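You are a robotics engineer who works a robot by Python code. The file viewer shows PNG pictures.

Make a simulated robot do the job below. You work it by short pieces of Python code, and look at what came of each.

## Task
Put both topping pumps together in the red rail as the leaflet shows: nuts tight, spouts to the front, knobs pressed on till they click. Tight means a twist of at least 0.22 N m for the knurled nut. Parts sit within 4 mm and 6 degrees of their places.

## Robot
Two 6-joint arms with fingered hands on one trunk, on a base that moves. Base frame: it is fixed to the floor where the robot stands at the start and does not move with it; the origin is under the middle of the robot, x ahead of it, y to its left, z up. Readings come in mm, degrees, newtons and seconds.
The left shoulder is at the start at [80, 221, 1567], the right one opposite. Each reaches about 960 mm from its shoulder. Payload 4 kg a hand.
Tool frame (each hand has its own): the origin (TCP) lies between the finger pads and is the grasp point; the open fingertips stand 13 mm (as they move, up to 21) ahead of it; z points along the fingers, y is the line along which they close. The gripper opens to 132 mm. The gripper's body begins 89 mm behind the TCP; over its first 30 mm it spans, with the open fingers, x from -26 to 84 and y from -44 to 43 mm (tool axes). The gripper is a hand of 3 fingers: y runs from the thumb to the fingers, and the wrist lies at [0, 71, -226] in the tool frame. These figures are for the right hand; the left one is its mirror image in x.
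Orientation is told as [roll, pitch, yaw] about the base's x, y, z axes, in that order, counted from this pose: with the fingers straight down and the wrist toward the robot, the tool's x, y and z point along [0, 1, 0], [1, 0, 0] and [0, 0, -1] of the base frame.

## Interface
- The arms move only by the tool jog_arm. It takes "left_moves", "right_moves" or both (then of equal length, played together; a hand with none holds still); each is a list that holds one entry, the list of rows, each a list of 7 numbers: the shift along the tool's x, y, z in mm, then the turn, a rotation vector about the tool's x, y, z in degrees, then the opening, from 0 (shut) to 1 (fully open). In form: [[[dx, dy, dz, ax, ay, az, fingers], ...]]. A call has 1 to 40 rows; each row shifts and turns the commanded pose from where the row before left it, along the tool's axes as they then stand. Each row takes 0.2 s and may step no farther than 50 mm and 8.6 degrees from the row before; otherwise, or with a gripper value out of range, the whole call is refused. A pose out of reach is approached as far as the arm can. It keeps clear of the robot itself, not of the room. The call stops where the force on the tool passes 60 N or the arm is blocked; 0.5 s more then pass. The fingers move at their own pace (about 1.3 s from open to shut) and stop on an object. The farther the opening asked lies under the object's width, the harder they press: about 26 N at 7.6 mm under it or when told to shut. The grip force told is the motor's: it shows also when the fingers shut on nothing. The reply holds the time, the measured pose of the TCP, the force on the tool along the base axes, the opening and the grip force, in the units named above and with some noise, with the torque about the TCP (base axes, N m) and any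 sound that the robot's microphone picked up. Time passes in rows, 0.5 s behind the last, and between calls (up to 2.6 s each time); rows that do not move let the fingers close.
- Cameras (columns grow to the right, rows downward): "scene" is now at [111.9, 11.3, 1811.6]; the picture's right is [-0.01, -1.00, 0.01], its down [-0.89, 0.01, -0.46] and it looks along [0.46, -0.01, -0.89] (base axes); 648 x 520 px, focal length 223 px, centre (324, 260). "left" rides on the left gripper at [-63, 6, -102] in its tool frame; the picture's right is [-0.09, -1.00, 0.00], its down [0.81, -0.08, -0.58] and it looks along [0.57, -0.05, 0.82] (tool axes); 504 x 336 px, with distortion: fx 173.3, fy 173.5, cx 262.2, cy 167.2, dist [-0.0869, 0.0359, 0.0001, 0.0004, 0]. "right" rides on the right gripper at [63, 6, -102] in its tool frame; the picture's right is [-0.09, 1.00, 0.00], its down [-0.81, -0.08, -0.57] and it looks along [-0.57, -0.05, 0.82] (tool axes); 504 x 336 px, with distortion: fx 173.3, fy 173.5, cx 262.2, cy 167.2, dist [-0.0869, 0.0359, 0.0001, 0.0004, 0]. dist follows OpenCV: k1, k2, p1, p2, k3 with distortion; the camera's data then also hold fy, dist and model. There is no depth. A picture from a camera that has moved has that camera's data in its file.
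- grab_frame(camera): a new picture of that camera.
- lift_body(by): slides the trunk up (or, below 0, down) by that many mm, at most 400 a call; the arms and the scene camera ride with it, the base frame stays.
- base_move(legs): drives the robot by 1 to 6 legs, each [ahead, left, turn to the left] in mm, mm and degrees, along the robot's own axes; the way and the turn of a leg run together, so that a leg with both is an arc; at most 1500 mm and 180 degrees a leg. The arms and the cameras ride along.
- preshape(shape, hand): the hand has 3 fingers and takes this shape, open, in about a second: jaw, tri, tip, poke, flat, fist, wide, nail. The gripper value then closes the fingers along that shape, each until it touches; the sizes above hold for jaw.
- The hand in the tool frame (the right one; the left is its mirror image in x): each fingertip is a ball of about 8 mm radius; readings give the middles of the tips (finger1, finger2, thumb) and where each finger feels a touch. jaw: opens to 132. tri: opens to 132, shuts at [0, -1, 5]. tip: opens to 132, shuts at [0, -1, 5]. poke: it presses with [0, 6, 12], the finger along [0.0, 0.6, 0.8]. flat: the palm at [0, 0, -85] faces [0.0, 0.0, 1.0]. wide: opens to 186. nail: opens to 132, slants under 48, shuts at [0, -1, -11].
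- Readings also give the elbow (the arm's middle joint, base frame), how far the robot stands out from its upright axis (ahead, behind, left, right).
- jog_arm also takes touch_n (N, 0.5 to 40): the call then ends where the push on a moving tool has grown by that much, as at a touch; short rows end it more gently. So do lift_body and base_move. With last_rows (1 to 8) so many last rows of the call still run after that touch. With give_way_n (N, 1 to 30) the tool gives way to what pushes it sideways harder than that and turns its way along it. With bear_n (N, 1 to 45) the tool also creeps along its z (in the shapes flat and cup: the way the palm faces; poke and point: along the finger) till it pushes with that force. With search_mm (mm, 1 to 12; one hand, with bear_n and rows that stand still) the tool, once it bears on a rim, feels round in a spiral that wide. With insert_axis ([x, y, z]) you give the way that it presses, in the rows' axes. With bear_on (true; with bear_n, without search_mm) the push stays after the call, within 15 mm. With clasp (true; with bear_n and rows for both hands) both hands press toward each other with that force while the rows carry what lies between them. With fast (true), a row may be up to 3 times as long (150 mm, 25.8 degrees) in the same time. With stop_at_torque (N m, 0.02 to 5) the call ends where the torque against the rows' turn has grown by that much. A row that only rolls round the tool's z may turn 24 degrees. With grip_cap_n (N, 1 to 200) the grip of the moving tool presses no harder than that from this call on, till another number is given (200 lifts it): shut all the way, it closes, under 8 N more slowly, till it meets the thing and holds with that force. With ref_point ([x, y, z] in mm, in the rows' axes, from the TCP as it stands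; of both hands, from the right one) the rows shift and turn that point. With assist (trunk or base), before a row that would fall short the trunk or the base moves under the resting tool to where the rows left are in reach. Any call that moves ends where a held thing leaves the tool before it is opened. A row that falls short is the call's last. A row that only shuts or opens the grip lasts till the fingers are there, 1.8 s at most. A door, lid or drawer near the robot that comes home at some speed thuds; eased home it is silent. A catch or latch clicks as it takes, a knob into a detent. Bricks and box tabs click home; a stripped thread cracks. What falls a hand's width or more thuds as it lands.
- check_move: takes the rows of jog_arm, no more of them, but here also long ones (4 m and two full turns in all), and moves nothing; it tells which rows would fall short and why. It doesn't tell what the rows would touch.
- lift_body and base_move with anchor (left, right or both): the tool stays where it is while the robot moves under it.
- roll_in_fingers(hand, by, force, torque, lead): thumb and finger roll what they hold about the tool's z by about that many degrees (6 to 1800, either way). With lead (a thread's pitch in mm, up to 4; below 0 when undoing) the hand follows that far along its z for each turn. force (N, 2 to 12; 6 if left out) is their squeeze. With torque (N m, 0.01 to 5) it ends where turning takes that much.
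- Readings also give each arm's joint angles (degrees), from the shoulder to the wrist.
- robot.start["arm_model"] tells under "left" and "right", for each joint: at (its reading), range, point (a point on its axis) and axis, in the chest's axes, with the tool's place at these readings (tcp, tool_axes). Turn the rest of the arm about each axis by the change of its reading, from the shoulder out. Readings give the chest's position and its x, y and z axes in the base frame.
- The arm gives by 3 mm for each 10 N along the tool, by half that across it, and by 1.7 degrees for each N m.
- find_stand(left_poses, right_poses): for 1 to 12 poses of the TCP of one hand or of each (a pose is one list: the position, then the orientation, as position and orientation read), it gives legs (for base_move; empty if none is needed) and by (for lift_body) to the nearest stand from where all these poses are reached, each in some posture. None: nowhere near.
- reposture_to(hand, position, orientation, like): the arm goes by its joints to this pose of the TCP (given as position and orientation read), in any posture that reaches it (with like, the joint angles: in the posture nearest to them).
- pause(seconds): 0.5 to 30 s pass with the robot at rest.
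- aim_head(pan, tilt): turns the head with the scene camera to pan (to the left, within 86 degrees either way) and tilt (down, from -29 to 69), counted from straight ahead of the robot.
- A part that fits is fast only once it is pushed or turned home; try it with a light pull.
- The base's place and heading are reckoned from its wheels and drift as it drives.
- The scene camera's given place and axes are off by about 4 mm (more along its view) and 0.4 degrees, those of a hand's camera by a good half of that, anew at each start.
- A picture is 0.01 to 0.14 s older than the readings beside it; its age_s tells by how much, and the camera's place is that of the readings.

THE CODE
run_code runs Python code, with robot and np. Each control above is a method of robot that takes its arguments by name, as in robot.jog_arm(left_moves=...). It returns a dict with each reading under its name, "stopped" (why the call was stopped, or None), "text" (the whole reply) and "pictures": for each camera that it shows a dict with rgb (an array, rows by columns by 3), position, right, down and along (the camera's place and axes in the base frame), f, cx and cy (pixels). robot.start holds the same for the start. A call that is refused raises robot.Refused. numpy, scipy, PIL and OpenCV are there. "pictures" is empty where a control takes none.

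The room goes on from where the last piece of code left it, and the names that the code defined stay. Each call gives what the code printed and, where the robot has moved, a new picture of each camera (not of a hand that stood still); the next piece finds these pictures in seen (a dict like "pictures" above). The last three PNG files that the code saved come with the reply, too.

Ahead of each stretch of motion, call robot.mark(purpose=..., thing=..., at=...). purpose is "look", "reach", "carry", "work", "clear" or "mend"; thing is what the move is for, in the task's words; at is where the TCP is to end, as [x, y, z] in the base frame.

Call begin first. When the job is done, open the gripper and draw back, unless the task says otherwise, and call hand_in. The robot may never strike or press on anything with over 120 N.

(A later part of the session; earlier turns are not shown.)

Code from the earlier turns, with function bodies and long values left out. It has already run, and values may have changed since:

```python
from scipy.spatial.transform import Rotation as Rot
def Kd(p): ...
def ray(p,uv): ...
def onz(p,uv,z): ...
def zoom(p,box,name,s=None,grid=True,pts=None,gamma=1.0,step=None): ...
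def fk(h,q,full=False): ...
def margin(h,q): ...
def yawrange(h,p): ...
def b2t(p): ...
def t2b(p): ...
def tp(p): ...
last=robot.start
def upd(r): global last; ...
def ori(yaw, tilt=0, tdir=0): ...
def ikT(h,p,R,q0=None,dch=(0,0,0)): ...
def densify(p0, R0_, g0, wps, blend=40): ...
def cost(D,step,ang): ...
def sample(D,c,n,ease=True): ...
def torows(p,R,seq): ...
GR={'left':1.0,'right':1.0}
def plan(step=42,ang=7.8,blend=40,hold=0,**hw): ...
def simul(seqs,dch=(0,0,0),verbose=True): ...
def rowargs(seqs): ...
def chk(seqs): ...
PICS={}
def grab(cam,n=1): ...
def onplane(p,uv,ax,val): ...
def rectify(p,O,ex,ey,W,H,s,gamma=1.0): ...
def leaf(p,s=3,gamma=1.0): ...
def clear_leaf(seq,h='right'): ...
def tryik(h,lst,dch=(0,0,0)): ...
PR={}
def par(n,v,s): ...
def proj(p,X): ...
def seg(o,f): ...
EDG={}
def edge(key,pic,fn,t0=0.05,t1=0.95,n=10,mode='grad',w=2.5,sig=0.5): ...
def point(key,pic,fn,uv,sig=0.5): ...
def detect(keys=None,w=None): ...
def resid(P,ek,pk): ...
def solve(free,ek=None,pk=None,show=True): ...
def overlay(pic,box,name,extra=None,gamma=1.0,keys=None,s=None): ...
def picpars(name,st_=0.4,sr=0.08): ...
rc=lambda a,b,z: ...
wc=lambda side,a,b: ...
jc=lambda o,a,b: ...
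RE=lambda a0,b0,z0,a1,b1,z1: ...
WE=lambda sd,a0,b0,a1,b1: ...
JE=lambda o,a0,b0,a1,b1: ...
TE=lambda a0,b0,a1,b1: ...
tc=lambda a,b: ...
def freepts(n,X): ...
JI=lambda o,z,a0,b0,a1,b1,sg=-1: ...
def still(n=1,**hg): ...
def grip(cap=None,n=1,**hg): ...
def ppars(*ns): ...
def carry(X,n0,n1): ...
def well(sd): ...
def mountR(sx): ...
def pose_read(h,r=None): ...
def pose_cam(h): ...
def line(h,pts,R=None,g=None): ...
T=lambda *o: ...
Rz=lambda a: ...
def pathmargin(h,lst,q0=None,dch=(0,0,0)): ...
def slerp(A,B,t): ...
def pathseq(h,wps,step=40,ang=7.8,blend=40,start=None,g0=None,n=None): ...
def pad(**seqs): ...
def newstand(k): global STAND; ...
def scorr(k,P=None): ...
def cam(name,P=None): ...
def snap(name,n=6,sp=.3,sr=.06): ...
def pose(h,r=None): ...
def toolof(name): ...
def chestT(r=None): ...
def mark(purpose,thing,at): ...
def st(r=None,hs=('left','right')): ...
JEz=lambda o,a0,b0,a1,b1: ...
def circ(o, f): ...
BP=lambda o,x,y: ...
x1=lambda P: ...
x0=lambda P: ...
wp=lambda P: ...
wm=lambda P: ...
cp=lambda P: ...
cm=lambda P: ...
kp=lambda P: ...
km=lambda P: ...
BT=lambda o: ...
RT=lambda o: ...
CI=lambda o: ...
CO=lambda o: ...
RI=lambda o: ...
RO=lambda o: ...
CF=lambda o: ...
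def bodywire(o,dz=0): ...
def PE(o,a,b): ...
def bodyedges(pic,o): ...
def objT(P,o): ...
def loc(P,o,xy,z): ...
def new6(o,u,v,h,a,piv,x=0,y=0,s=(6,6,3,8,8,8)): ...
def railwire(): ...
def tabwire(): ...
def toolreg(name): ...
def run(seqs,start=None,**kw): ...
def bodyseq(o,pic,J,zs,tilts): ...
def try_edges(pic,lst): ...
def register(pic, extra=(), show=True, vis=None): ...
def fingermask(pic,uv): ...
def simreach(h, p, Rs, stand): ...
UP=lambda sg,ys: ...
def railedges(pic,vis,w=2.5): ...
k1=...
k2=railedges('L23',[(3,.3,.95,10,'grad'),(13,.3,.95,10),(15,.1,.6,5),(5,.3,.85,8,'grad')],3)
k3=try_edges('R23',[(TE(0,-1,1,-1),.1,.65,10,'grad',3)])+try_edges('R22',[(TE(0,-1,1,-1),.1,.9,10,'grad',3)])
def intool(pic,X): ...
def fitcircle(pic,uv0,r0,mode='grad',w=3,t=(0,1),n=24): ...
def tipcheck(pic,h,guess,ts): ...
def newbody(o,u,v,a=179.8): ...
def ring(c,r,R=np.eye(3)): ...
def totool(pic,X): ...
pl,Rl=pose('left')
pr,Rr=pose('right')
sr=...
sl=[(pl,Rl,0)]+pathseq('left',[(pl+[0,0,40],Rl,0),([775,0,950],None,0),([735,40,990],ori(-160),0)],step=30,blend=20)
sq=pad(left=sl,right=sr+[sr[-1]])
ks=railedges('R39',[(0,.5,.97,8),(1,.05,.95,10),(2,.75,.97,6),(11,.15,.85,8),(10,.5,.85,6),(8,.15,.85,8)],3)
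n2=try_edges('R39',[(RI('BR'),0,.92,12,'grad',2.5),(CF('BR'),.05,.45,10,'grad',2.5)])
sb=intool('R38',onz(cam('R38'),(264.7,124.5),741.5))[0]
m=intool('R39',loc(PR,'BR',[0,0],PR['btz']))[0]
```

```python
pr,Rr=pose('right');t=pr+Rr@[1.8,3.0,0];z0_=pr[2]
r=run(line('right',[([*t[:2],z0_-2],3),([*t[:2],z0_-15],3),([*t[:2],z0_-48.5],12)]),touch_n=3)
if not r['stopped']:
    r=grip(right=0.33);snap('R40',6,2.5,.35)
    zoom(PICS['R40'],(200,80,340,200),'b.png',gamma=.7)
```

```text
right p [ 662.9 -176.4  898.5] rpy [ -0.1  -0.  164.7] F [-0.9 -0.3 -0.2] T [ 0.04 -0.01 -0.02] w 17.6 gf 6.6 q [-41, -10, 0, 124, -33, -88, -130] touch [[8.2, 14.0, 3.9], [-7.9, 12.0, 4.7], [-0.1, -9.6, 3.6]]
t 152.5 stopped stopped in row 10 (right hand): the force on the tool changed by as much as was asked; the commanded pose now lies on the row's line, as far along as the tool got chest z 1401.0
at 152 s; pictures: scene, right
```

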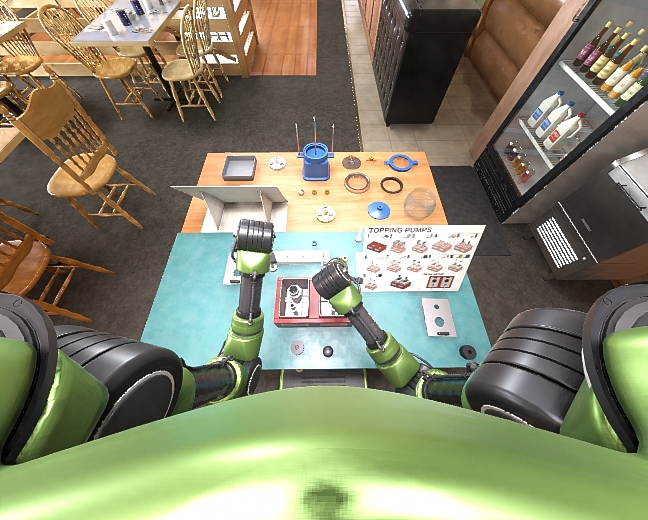

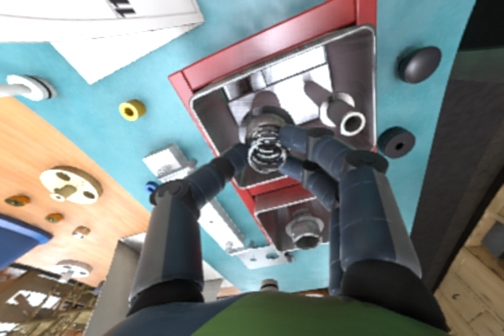

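```python
r=grip(right=0.30);snap('R40',6,2.5,.35);zoom(PICS['R40'],(200,80,340,200),'b.png',gamma=.7)
from scipy.spatial import cKDTree
def grid3(f,n,m): return np.array([f(a,b) for a in np.linspace(0,1,n) for b in np.linspace(0,1,m)])
LEAF=np.vstack([grid3(lambda a,b:[700+152*a,-278-432*b,742+266*a],50,70),grid3(lambda a,b:[700+182*a,-278-432*b,746],20,40)]+
  [grid3(lambda a,b,v=v:[(700+182*a)*(1-b)+835*b,v,742+235*b],20,30) for v in (-350,-638)])
LT=cKDTree(LEAF)
def handspheres(h,g):
    sx=1 if h=='right' else -1;w=g*66+8;S=[]
    for xs,sy in (((12,-12),1),((0,),-1)):
        ch=np.array([[w,5],[max(w+3,w*0.7+22),-14],[max(w*0.35+48,w),-45],[30,-88]])
        for x in xs:
            for a,b in zip(ch[:-1],ch[1:]):
                for t in (0,.33,.66): y,z=a+(b-a)*t;S.append([x,sy*y,z,9 if z>-5 else 12])
    for y in (-20,20):
        for z in (-112,-130): S.append([0,y,z,27])
    S+=[[63*sx,6,-106,22],[40*sx,6,-112,22]]
    for t in (0.1,.35,.6): S.append([0,-8+79*t,-138-88*t,44])
    S.append([0,71,-226,58]);return np.array(S,float)
def armspheres(h,p,R,g,q,dch=(0,0,0)):
    S=handspheres(h,g);X=S[:,:3]@R.T+p;c,C=chestT();_,_,_,pts=fk(h,q,True);pts=pts@C.T+c+np.array(dch);el,wr,sh=pts[2],pts[4],pts[1]
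    F=[[*(wr+(el-wr)*t),40 if t<.6 else 55] for t in np.linspace(.12,1,9)]+[[*(el+(sh-el)*t),60] for t in (.25,.5)]
    return np.vstack([np.c_[X,S[:,3]],F])
def clearance(h,seq,tree=None,dch=(0,0,0),q0=None,verbose=True):
    q=np.array(last[h+'_joint angles'] if q0 is None else q0,float);out=[];M=[]
    for p,R,g in seq:
        q,e=ikT(h,p,R,q,dch);S=armspheres(h,p,R,g,q,dch);d=(tree or LT).query(S[:,:3])[0]-S[:,3];i=int(np.argmin(d));out.append((round(float(d[i]),1),S[i,:3].round().tolist(),S[i,3]));M.append(min(margin(h,q),q[3]-31) if e<1 else -50)
    i=int(np.argmin([o[0] for o in out]))
    if verbose: print(h,'leaflet clearance',out[i],'at row',i,'margin %.1f'%min(M))
    return out[i][0],min(M)
def armsgap(sq):
    Q={h:np.array(last[h+'_joint angles'],float) for h in ('left','right')};m=1e9;cur={h:(*pose(h),GR[h]) for h in Q}
    for i in range(len(next(iter(sq.values())))):
        S={}
        for h in Q:
            p,R,g=sq[h][i] if h in sq else cur[h];Q[h],_=ikT(h,p,R,Q[h]);S[h]=armspheres(h,p,R,g,Q[h])
        d=np.linalg.norm(S['left'][:,None,:3]-S['right'][None,:,:3],axis=2)-S['left'][:,None,3]-S['right'][None,:,3];m=min(m,d.min())
    return round(float(m),1)
print('pist1',T(('L23',(256.5,276.5)),('L20',(247.3,224.5)),('L2',(44,192.7)),('L14',(474.5,284.5))),onz(cam('R39'),(67,82),757))
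for yaw in (100,110,120,135,150):
    R=ori(yaw);print(yaw,end=' ');clearance('right',[(np.array(x,float),R,.27) for x in ([800,-170,930],[948,-200,885],[948,-250,880],[948,-303,875],[948,-303,840])])
```

```text
right p [ 661.7 -176.5  897.9] rpy [ -0.1   0.1 164.7] F [-0.1 -0.1 -0. ] T [ 0.   -0.02  0.  ] w 38.6 gf 0.0 q [-41, -10, 0, 123, -33, -88, -130] touch None
t 153.7 stopped None chest z 1401.1
right tips [[12.0, 27.4, 5.0], [-12.0, 27.3, 4.9], [-0.3, -29.1, 4.3]]
pist1 (array([ 953.27, -311.11,  849.13]), [3.3259402208706748, 3.70934365001838, 2.2688171622863633, 1.9291045601486303]) [ 952.14 -305.12  757.  ]
100 right leaflet clearance (20.0, [885.0, -308.0, 981.0], np.float64(22.0)) at row 3 margin -5.1
110 right leaflet clearance (20.9, [887.0, -266.0, 986.0], np.float64(22.0)) at row 2 margin 0.5
120 right leaflet clearance (22.3, [890.0, -276.0, 986.0], np.float64(22.0)) at row 2 margin 6.0
135 right leaflet clearance (20.1, [898.0, -253.0, 1066.0], np.float64(58.0)) at row 4 margin 14.3
150 right leaflet clearance (10.3, [887.0, -268.0, 1066.0], np.float64(58.0)) at row 4 margin 22.1
at 154 s; pictures: scene, right, b.png
```

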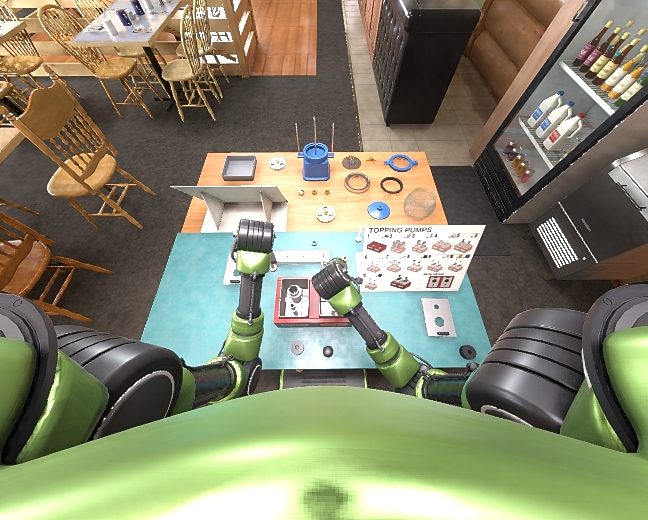

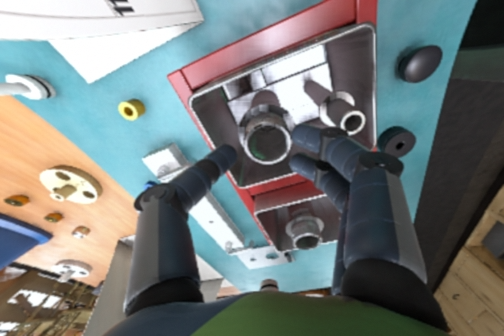

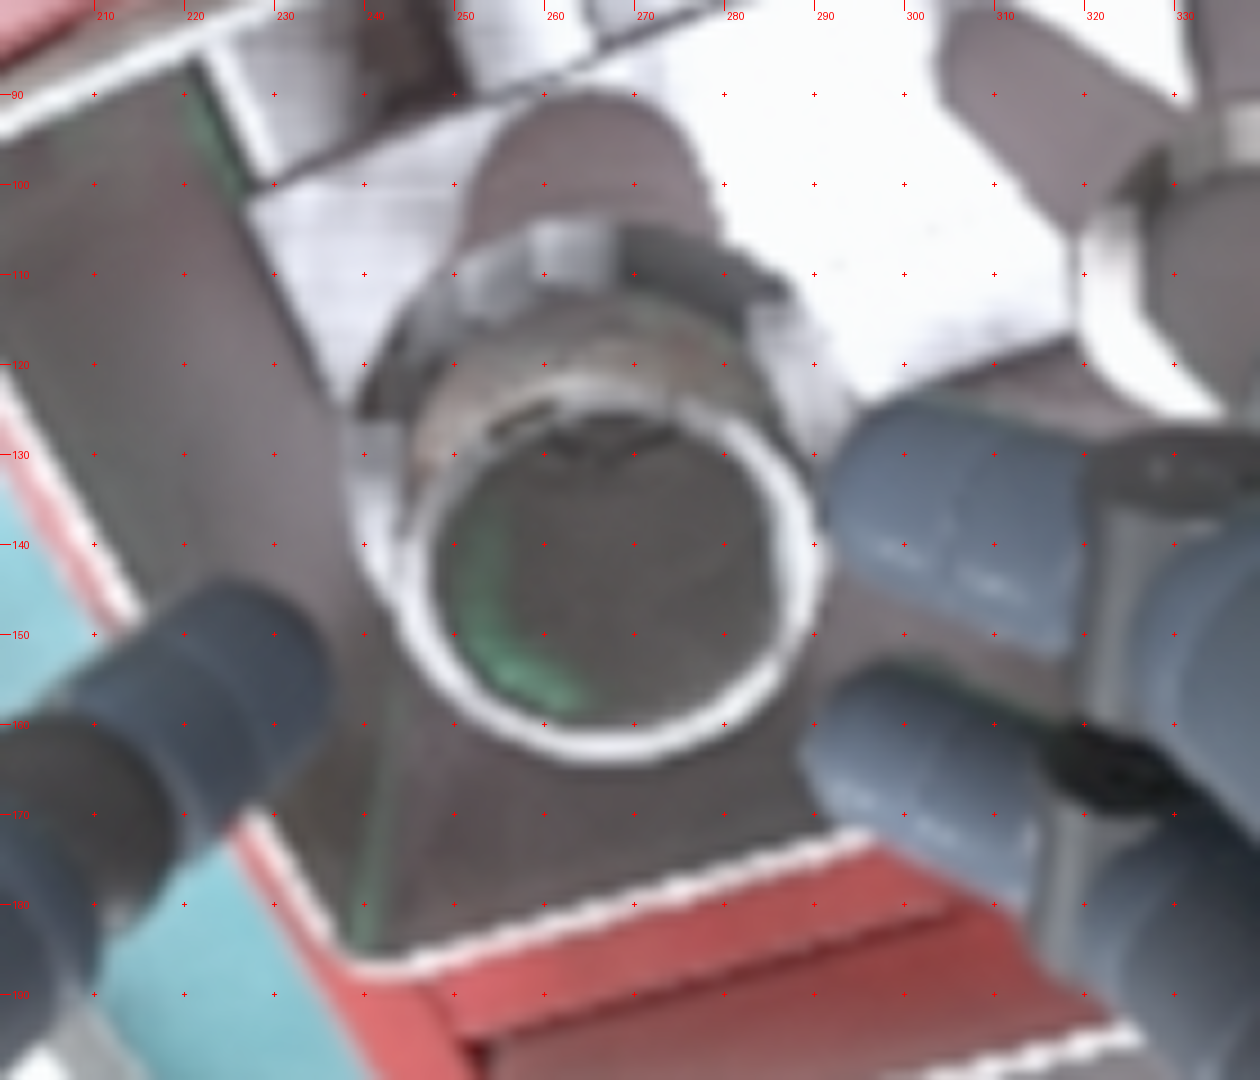

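```python
zoom(PICS['R20'],(100,220,170,290),'a.png')
print(proj(cam('R20'),[[852,-278,1008]]),proj(cam('L14'),[[852,-278,1008]]),proj(cam('S23'),[[852,-278,1008]]))
zoom(PICS['S23'],(345,210,385,250),'b.png',gamma=3,step=5)
pl,Rl=pose('left');pr,Rr=pose('right')
sr=pathseq('right',[(pr+[0,0,30],Rr,0.3),([800,-165,925],None,0.28),([950,-190,880],ori(122),0.28),([951,-304,872],ori(122),0.28)],step=36,blend=[20,30,40])
sl=[(pl,Rl,0)]*5+pathseq('left',[([661,-28,992],ori(-165),0)],step=24,n=len(sr)-5)
sq=pad(left=sl+[sl[-1]],right=sr)
print(simul(sq),clearance('right',sq['right']),armsgap(sq))
```

```text
[[130.57 268.01]] [[581.67 443.99]] [[362.57 222.88]]
left rows 14 min margin 8.0 at 12 [-27, -8, 0, 139, -26, -98, -149] max err 0.0 end [-27, -8, 0, 139, -26, -98, -149]
right rows 14 min margin 20.1 at 3 [-33, 9, 0, 107, -36, -95, -126] max err 0.0 end [-12, 31, 0, 65, -38, -83, -110]
right leaflet clearance (28.0, [894.0, -291.0, 981.0], np.float64(22.0)) at row 10 margin 20.1
True (28.0, np.float64(20.108406557801345)) 49.7
at 154 s; pictures: a.png, b.png
```

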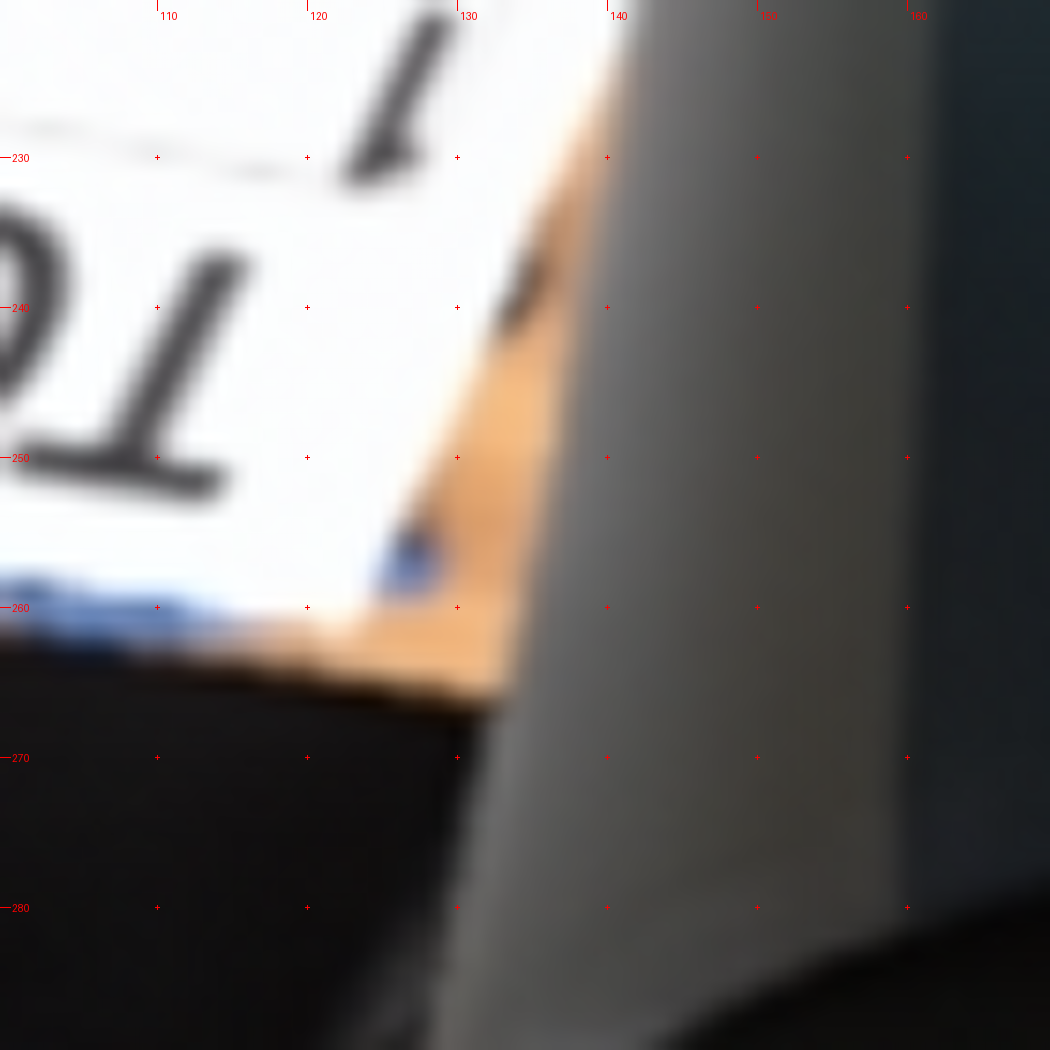

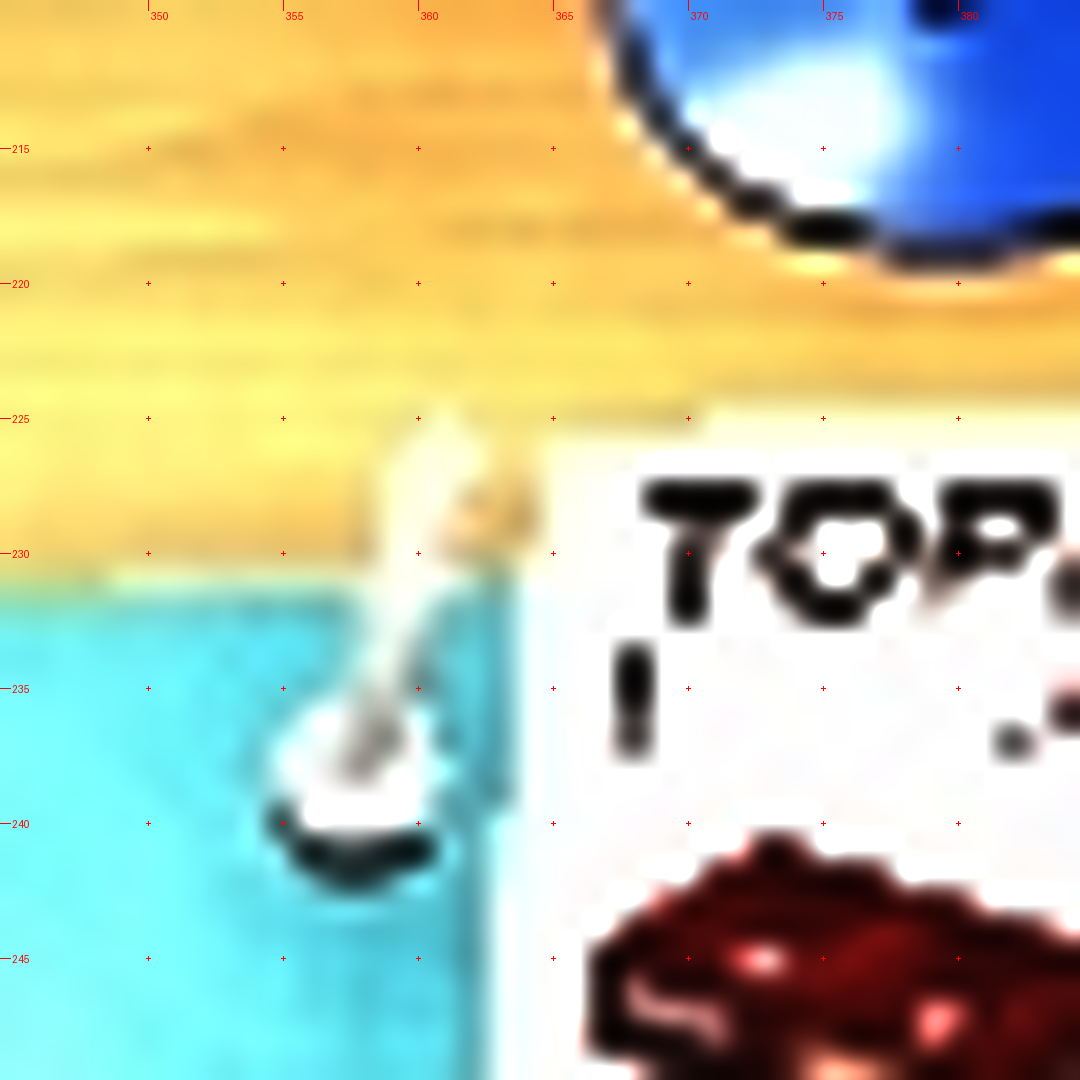

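```python
print(T(('R20',(123,261.5)),('S23',(364.7,225))))
mark('reach','far piston',[951,-304,837]);r=run(sq)
snap('R41',8,1.5,.25);snap('L41',8,2.5,.35)
zoom(PICS['R41'],(210,80,320,190),'a.png',gamma=2);zoom(PICS['L41'],(200,60,330,190),'b.png',gamma=1.5)
```

```text
(array([ 844.51, -286.24, 1005.22]), [1.168351950955103, 1.1683519509551419])
left p [660.8 -28.  993.3] rpy [   0.    -0.1 -164.7] F [ 0.9  0.  -0.5] T [0.01 0.03 0.  ] w 0.7 gf 7.1 q [-31, -9, 0, 140, -28, -99, -147] touch [[-5.7, 5.0, 4.5], [5.7, 8.0, 5.6], [-0.7, 0.3, 4.8]]
right p [ 951.2 -304.1  873.4] rpy [ -0.2   0.  122. ] F [ 0.7 -0.6 -0.2] T [0.02 0.   0.  ] w 37.6 gf 0.0 q [-12, 29, 0, 70, -38, -84, -111] touch None
t 157.4 stopped None chest z 1401.7
at 157 s; pictures: scene, right, left, a.png, b.png
```

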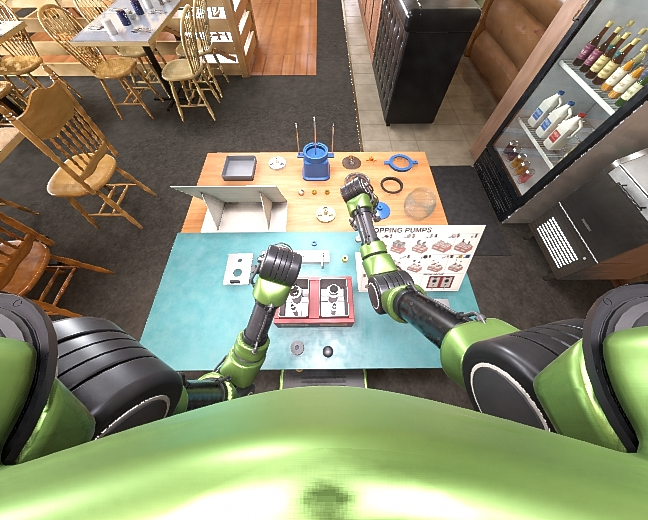

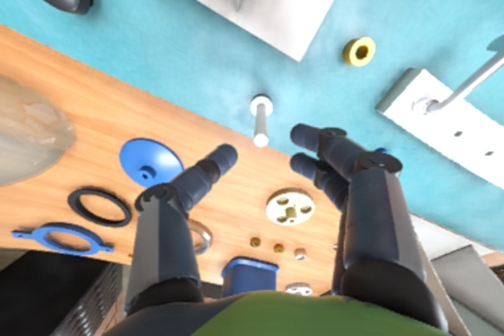

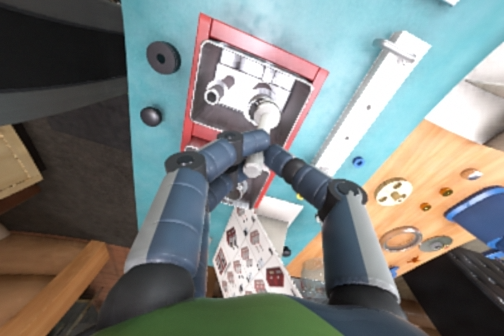

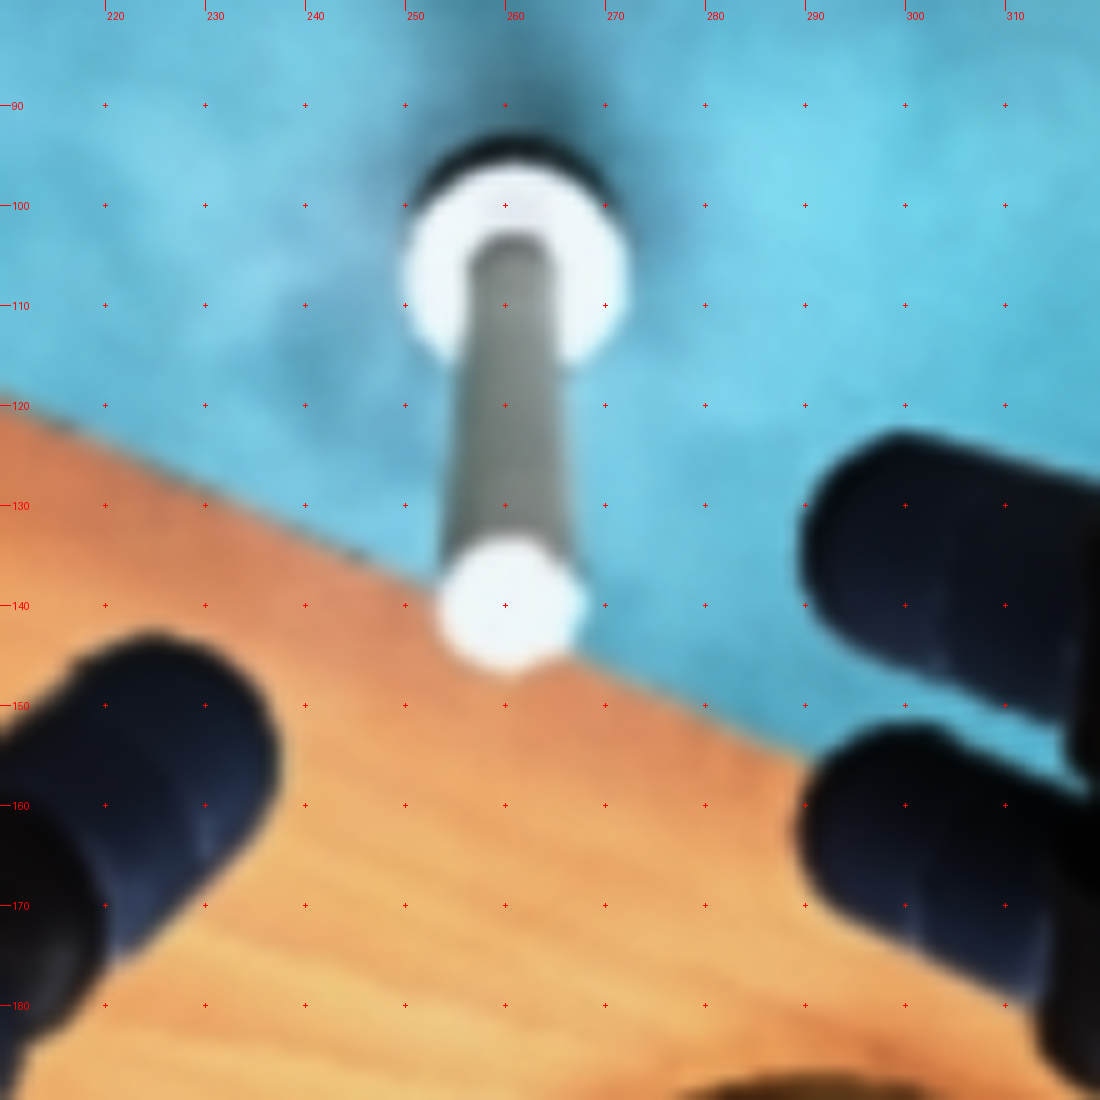

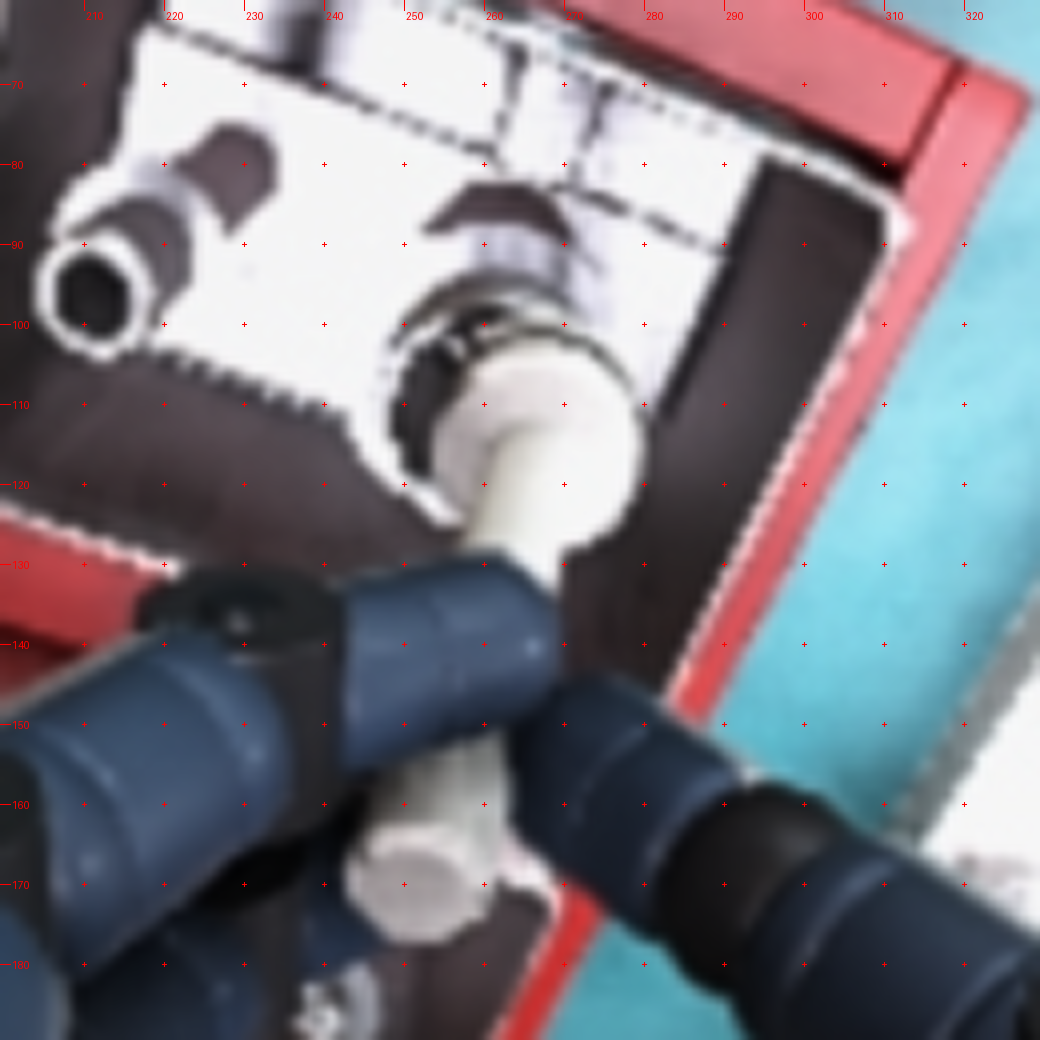

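```python
ks=railedges('L41',[(0,.02,.4,8),(3,.05,.95,10),(2,.02,.3,8),(4,.15,.85,8),(6,.15,.85,8),(5,.1,.3,4),(7,.15,.35,4)],3)
ks+=try_edges('L41',[(RI('BL'),0,.92,12,'grad',3)])
for it in range(2): detect(ks,w=3 if it==0 else 2);solve(ppars('L41'),ks,[],show=it==1)
print([round(PR[k],2) for k in ppars('L41')])
def attoolz(pic,uv,z):
    p,R=toolreg(pic);c=cam(pic);o=(c['position']-p)@R;v=ray(c,uv)@R;return o+v*(z-o[2])/v[2]
c,r_=fitcircle('L41',(266.5,115),13.3,'grad',2,(-.3,.12),14);print(c,r_,fitcircle('L38',(261,119),13,'grad',2,(-.5,.1),16))
hd=attoolz('L41',(266.6,115.2),80);tp_=attoolz('L41',(252,170.5),-13);print(hd,tp_,attoolz('L38',(261,119),80),attoolz('L38',(256.5,169.5),-13))
ax=(hd-tp_)/np.linalg.norm(hd-tp_);bot=hd+ax*15.6;m=intool('L41',loc(PR,'BL',[0,0],PR['btz']))[0];print('axis',ax,'bottom',bot,'mouth',m)
overlay('L41',(180,10,340,190),'a.png',extra=bodywire('BL')[1:]+[totool('L41',ring(hd,14.2)),totool('L41',ring(bot,14.2)),totool('L41',ring(tp_,5.7))],keys=ks)
b=intool('R41',onz(cam('R41'),(260.3,140),850))[0];b2=intool('R41',onz(cam('R41'),(261,107),757))[0];print(b,b2)
```

```text
rms px {'L41_7x': 0.61}
[1.98, 0.62, -0.69, -0.09, -0.11, -0.12]
[266.48 115.64] 13.326589303685953 (array([260.96, 119.65]), np.float64(12.612591801133728))
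[-3.94 -3.04 80.  ] [  3.5    7.24 -13.  ] [ 0.83  2.59 80.  ] [  2.42   4.38 -13.  ]
axis [-0.08 -0.11  0.99] bottom [-5.17 -4.75 95.46] mouth [  1.98   2.47 108.3 ]
[ 0.05 -1.17 23.42] [  0.97  -1.29 116.42]
at 157 s; pictures: a.png
```

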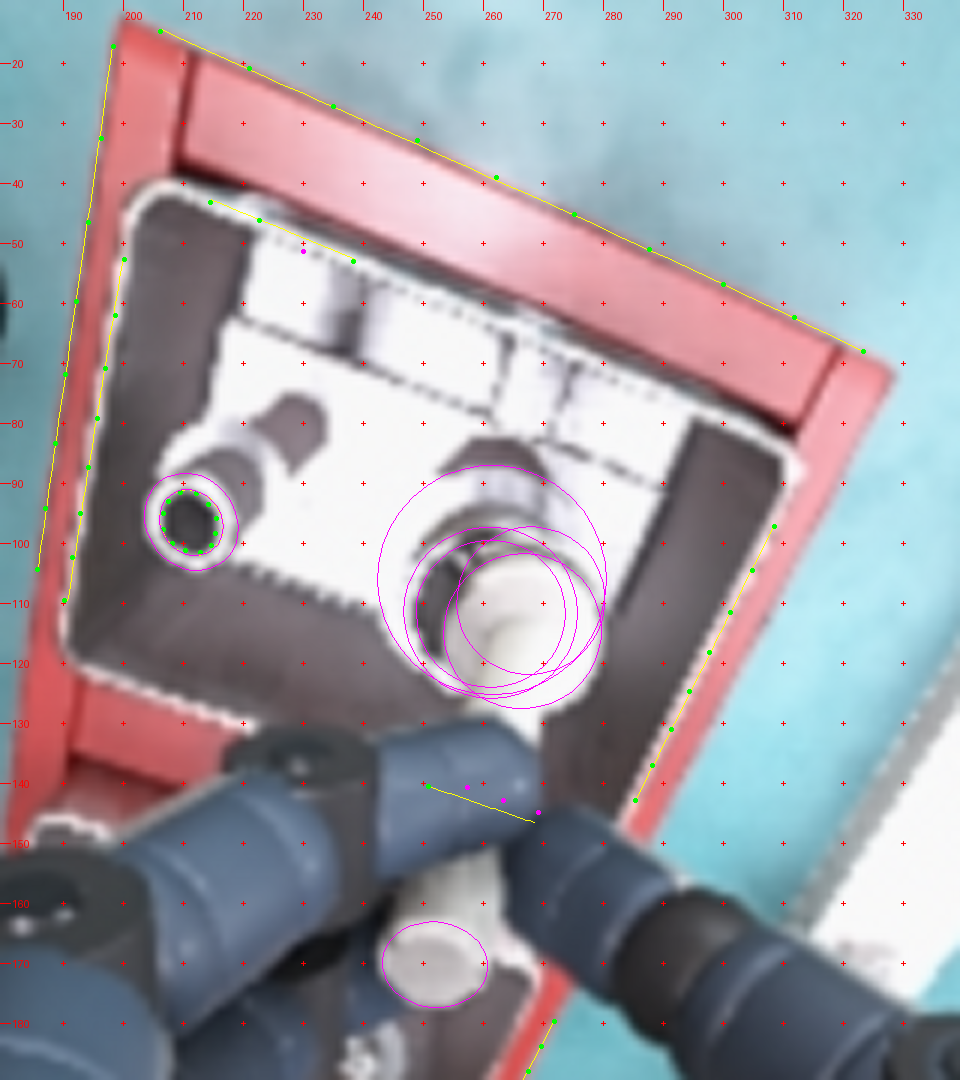

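```python
def alignpose(pic,bot,ax,target,frac=1.0):
    # tool pose that puts tool point 'bot' on 'target' with tool direction 'ax' straight down
    p,R=toolreg(pic);a=R@ax;rv=np.cross(a,[0,0,-1.]);rv*=np.arcsin(np.linalg.norm(rv))/max(np.linalg.norm(rv),1e-9)*frac
    Rn=Rot.from_rotvec(rv).as_matrix()@R;return np.array(target,float)-Rn@bot,Rn
mouthL=loc(PR,'BL',[0,0],PR['btz'])[0]
pn,Rn=alignpose('L41',bot,ax,mouthL+[0,0,6],0.9);HL=toolreg('L41')
sl=pathseq('left',[(pn,Rn,0)],start=HL,n=4)
pr,Rr=pose('right');bb=(b+b2)/2;tr=pr+Rr@[bb[0]+0.3,bb[1]-4.2,0]
sr=line('right',[([*tr[:2],862],12),([*tr[:2],838],12)])['right']
sq=pad(left=sl+[sl[-1]],right=sr);print(simul(sq),clearance('right',sq['right']))
r=run(sq,start={'left':HL})
snap('R42',6,1.5,.25);snap('L42',8,2.5,.35)
zoom(PICS['R42'],(200,90,330,200),'a.png',gamma=2);zoom(PICS['L42'],(200,60,330,190),'b.png',gamma=1.5)
```

```text
left rows 5 min margin 8.6 at 0 [-26, -7, 0, 138, -23, -99, -149] max err 0.0 end [-21, -6, 0, 137, -17, -100, -149]
right rows 5 min margin 33.6 at 0 [-12, 32, 0, 64, -38, -81, -109] max err 0.0 end [-11, 32, 0, 58, -39, -77, -106]
right leaflet clearance (26.5, [838.0, -265.0, 1072.0], np.float64(40.0)) at row 3 margin 27.3
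True (26.5, np.float64(27.329522521742106))
left p [661.4 -28.7 986.1] rpy [   4.2   -5.5 -165.2] F [-0.6 -0.7  0.2] T [ 0.02 -0.01  0.  ] w 0.7 gf 6.7 q [-25, -8, 0, 139, -19, -100, -147] touch [[-5.9, 5.0, 4.4], [5.7, 8.4, 4.7], [0.1, -0.4, 4.1]]
right p [ 953.1 -309.2  838.1] rpy [ -0.2   0.  122. ] F [-0.   0.2  0.6] T [ 0.02 -0.01  0.01] w 37.6 gf 0.0 q [-11, 30, 0, 63, -38, -78, -108] touch None
t 158.7 stopped None chest z 1401.7
at 159 s; pictures: scene, right, left, a.png, b.png
```

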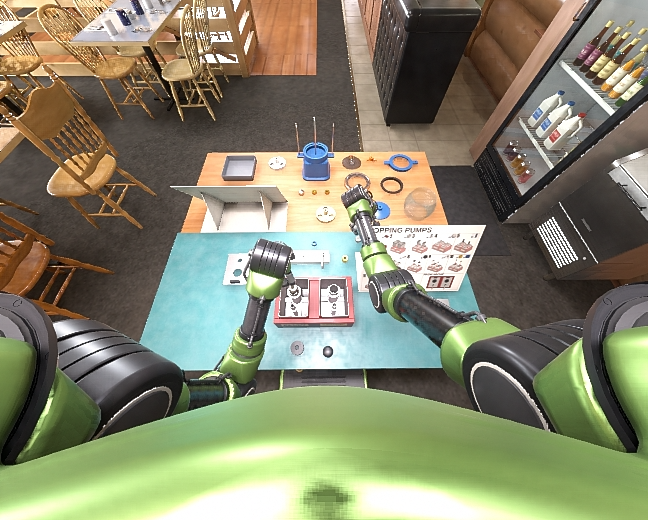

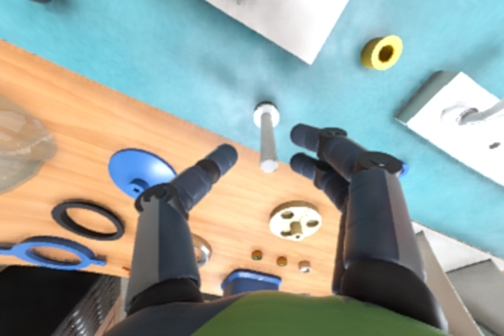

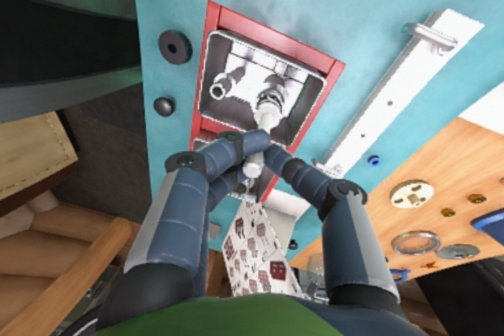

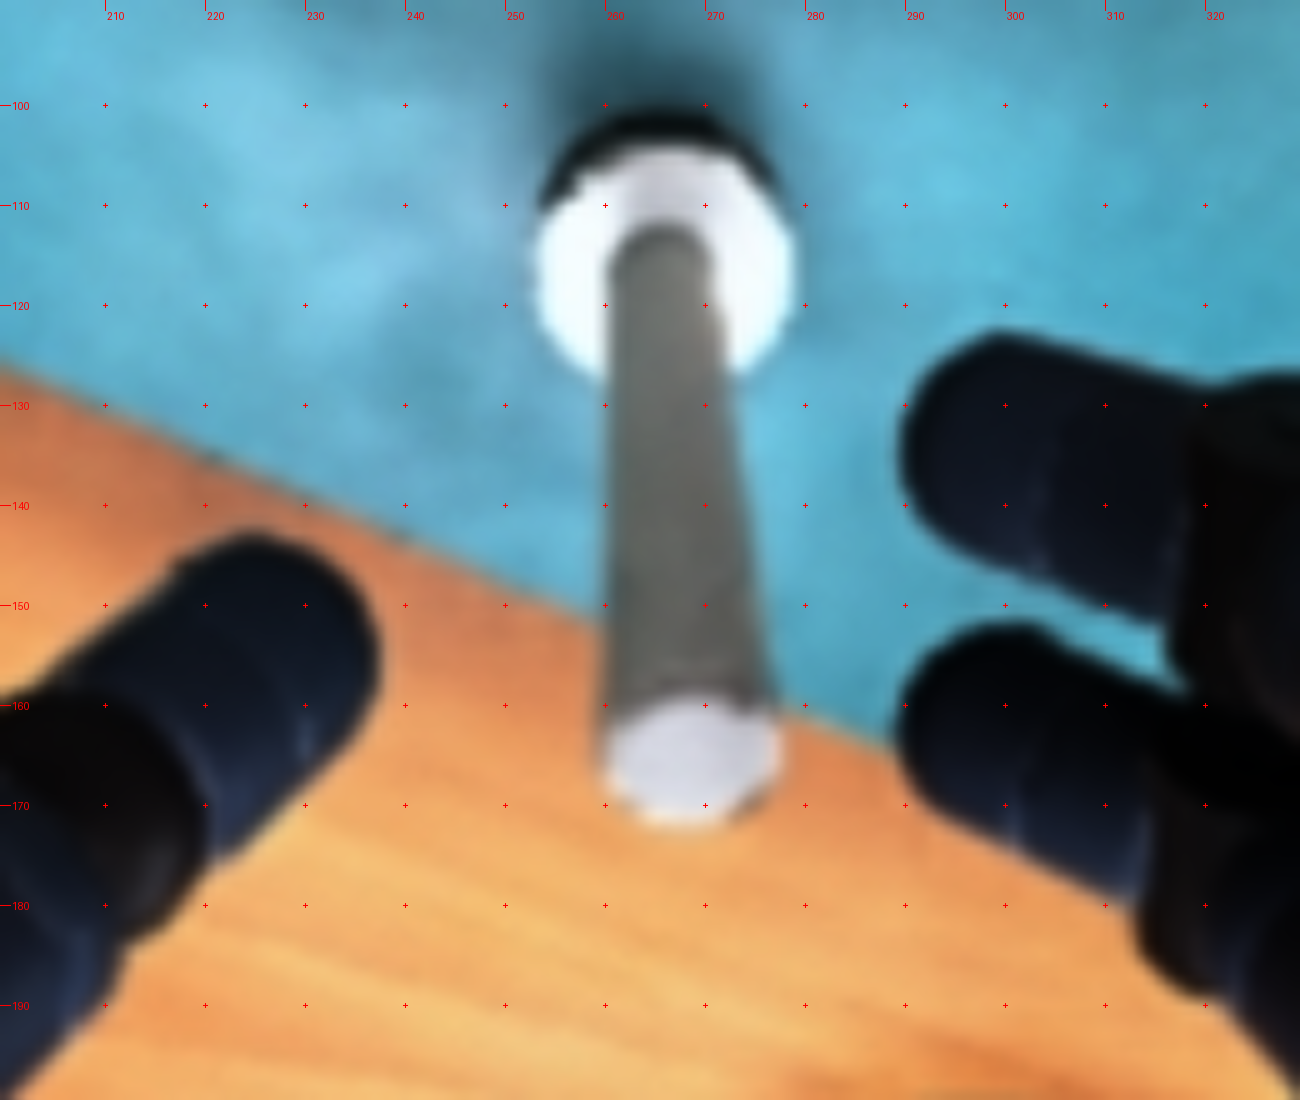

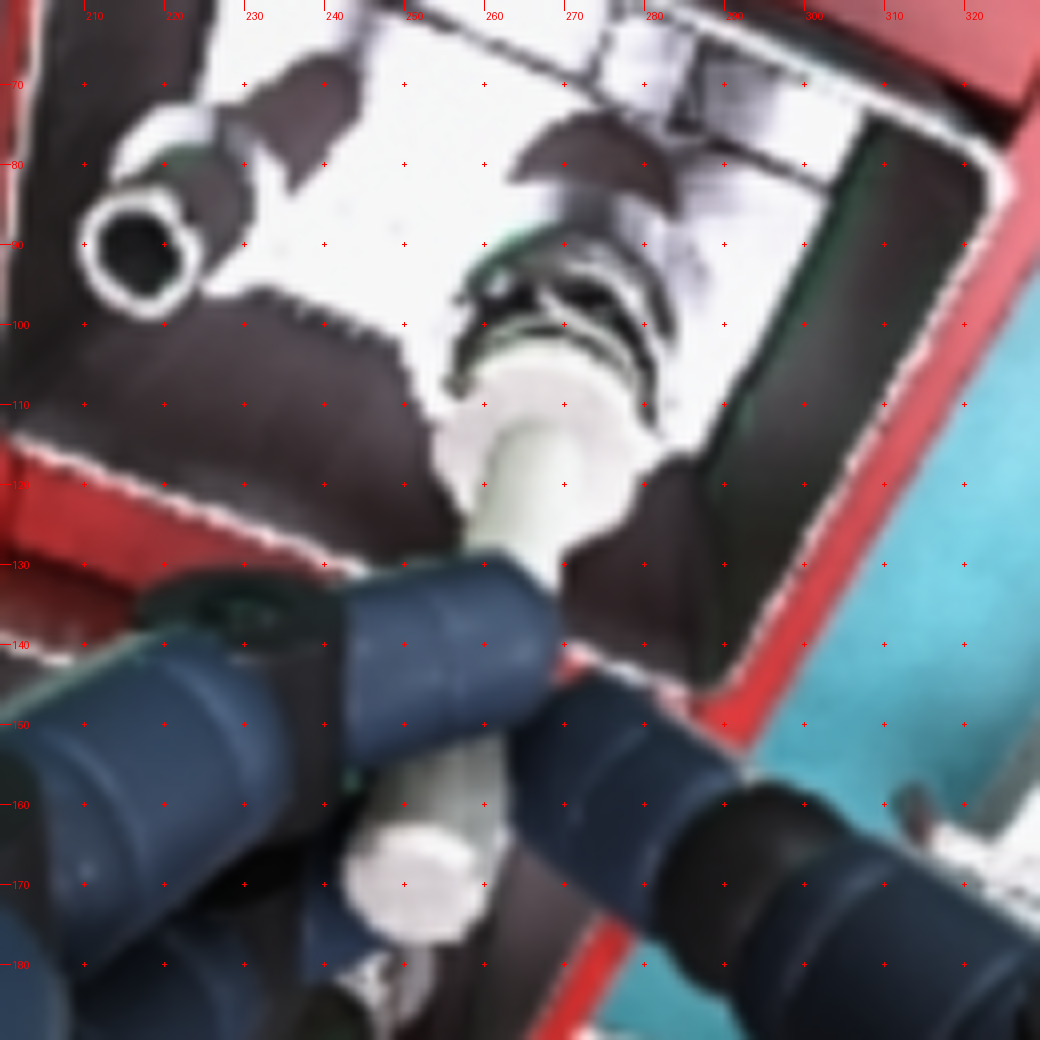

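```python
import inspect
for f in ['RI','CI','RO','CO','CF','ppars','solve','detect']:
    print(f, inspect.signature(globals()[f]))
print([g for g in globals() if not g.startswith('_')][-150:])
print(bot,ax)
print(pose('left'),pose('right'))
zoom(PICS['L42'],(180,40,360,200),'a.png')
```

```text
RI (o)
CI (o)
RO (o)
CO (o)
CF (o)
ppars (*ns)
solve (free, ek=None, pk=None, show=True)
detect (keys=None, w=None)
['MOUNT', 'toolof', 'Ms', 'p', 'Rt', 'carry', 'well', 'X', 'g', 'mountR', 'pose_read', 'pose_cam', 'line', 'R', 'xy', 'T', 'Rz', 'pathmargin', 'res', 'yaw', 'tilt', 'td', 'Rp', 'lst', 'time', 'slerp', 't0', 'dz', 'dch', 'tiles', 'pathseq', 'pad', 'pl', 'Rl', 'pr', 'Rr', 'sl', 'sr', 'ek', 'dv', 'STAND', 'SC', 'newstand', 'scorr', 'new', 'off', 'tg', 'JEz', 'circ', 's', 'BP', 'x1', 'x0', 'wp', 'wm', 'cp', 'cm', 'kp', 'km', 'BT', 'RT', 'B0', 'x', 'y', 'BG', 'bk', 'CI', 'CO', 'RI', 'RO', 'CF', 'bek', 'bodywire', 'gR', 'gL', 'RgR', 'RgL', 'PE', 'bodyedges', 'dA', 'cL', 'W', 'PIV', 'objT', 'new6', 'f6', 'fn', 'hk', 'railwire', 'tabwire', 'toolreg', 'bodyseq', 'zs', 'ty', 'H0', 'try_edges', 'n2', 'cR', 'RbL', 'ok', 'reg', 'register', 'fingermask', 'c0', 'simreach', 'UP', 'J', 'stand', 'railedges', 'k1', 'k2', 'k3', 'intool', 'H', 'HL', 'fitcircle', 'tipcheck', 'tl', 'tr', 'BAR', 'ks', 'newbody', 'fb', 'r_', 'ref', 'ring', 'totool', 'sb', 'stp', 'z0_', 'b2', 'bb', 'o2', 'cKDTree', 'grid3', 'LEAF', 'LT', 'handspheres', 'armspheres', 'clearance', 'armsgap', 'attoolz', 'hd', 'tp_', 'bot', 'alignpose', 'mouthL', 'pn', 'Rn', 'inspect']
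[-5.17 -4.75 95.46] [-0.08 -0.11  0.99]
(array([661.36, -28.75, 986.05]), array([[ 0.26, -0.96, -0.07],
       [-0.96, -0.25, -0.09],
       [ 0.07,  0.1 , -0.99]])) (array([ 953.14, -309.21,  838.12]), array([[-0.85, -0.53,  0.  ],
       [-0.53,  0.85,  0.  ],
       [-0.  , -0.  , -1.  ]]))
at 159 s; pictures: a.png
```

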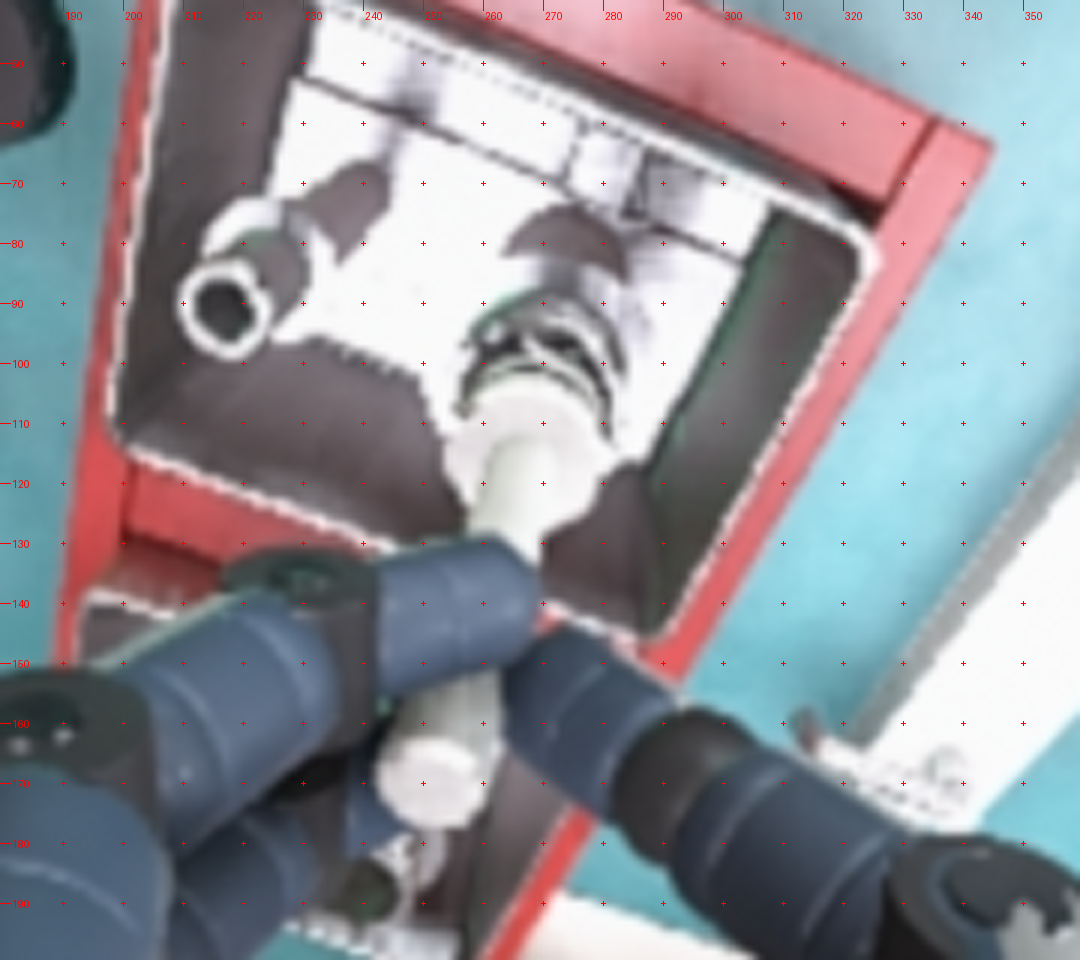

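```python
import types
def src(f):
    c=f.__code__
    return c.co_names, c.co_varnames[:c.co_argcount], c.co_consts
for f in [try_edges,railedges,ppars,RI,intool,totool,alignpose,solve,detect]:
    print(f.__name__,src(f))
print(k1[:5] if isinstance(k1,list) else k1,k2,k3)
```

```text
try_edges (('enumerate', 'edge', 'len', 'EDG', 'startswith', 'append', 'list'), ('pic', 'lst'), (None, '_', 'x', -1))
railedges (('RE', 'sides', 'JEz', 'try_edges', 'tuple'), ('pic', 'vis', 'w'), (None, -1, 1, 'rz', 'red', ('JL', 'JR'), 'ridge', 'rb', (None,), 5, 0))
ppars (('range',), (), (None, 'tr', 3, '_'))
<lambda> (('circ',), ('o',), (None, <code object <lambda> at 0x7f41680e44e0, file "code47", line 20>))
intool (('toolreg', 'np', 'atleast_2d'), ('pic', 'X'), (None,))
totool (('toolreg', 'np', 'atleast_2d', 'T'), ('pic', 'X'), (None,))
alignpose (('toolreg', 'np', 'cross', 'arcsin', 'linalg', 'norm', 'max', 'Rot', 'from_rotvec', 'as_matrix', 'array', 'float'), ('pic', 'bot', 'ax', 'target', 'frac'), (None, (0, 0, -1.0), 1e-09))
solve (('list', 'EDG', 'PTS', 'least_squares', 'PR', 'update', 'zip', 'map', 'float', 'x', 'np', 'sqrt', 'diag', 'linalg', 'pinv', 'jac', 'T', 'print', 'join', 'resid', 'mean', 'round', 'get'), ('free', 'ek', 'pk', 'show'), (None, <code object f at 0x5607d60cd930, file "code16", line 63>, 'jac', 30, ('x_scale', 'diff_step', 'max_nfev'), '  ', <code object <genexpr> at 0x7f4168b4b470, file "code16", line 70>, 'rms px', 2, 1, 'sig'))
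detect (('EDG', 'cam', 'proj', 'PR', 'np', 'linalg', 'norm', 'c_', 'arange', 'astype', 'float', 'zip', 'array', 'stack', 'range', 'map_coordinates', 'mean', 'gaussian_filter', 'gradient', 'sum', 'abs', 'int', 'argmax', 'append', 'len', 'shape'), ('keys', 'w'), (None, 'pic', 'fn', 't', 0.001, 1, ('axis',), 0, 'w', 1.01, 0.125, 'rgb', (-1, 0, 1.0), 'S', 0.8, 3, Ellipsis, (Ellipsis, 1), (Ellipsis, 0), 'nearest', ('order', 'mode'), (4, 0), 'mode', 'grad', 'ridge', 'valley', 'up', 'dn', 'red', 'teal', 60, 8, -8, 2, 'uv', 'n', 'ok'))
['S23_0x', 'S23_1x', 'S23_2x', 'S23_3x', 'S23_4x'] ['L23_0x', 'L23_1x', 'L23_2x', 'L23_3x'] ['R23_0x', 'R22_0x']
at 159 s; pictures: none, as the robot has not moved
```

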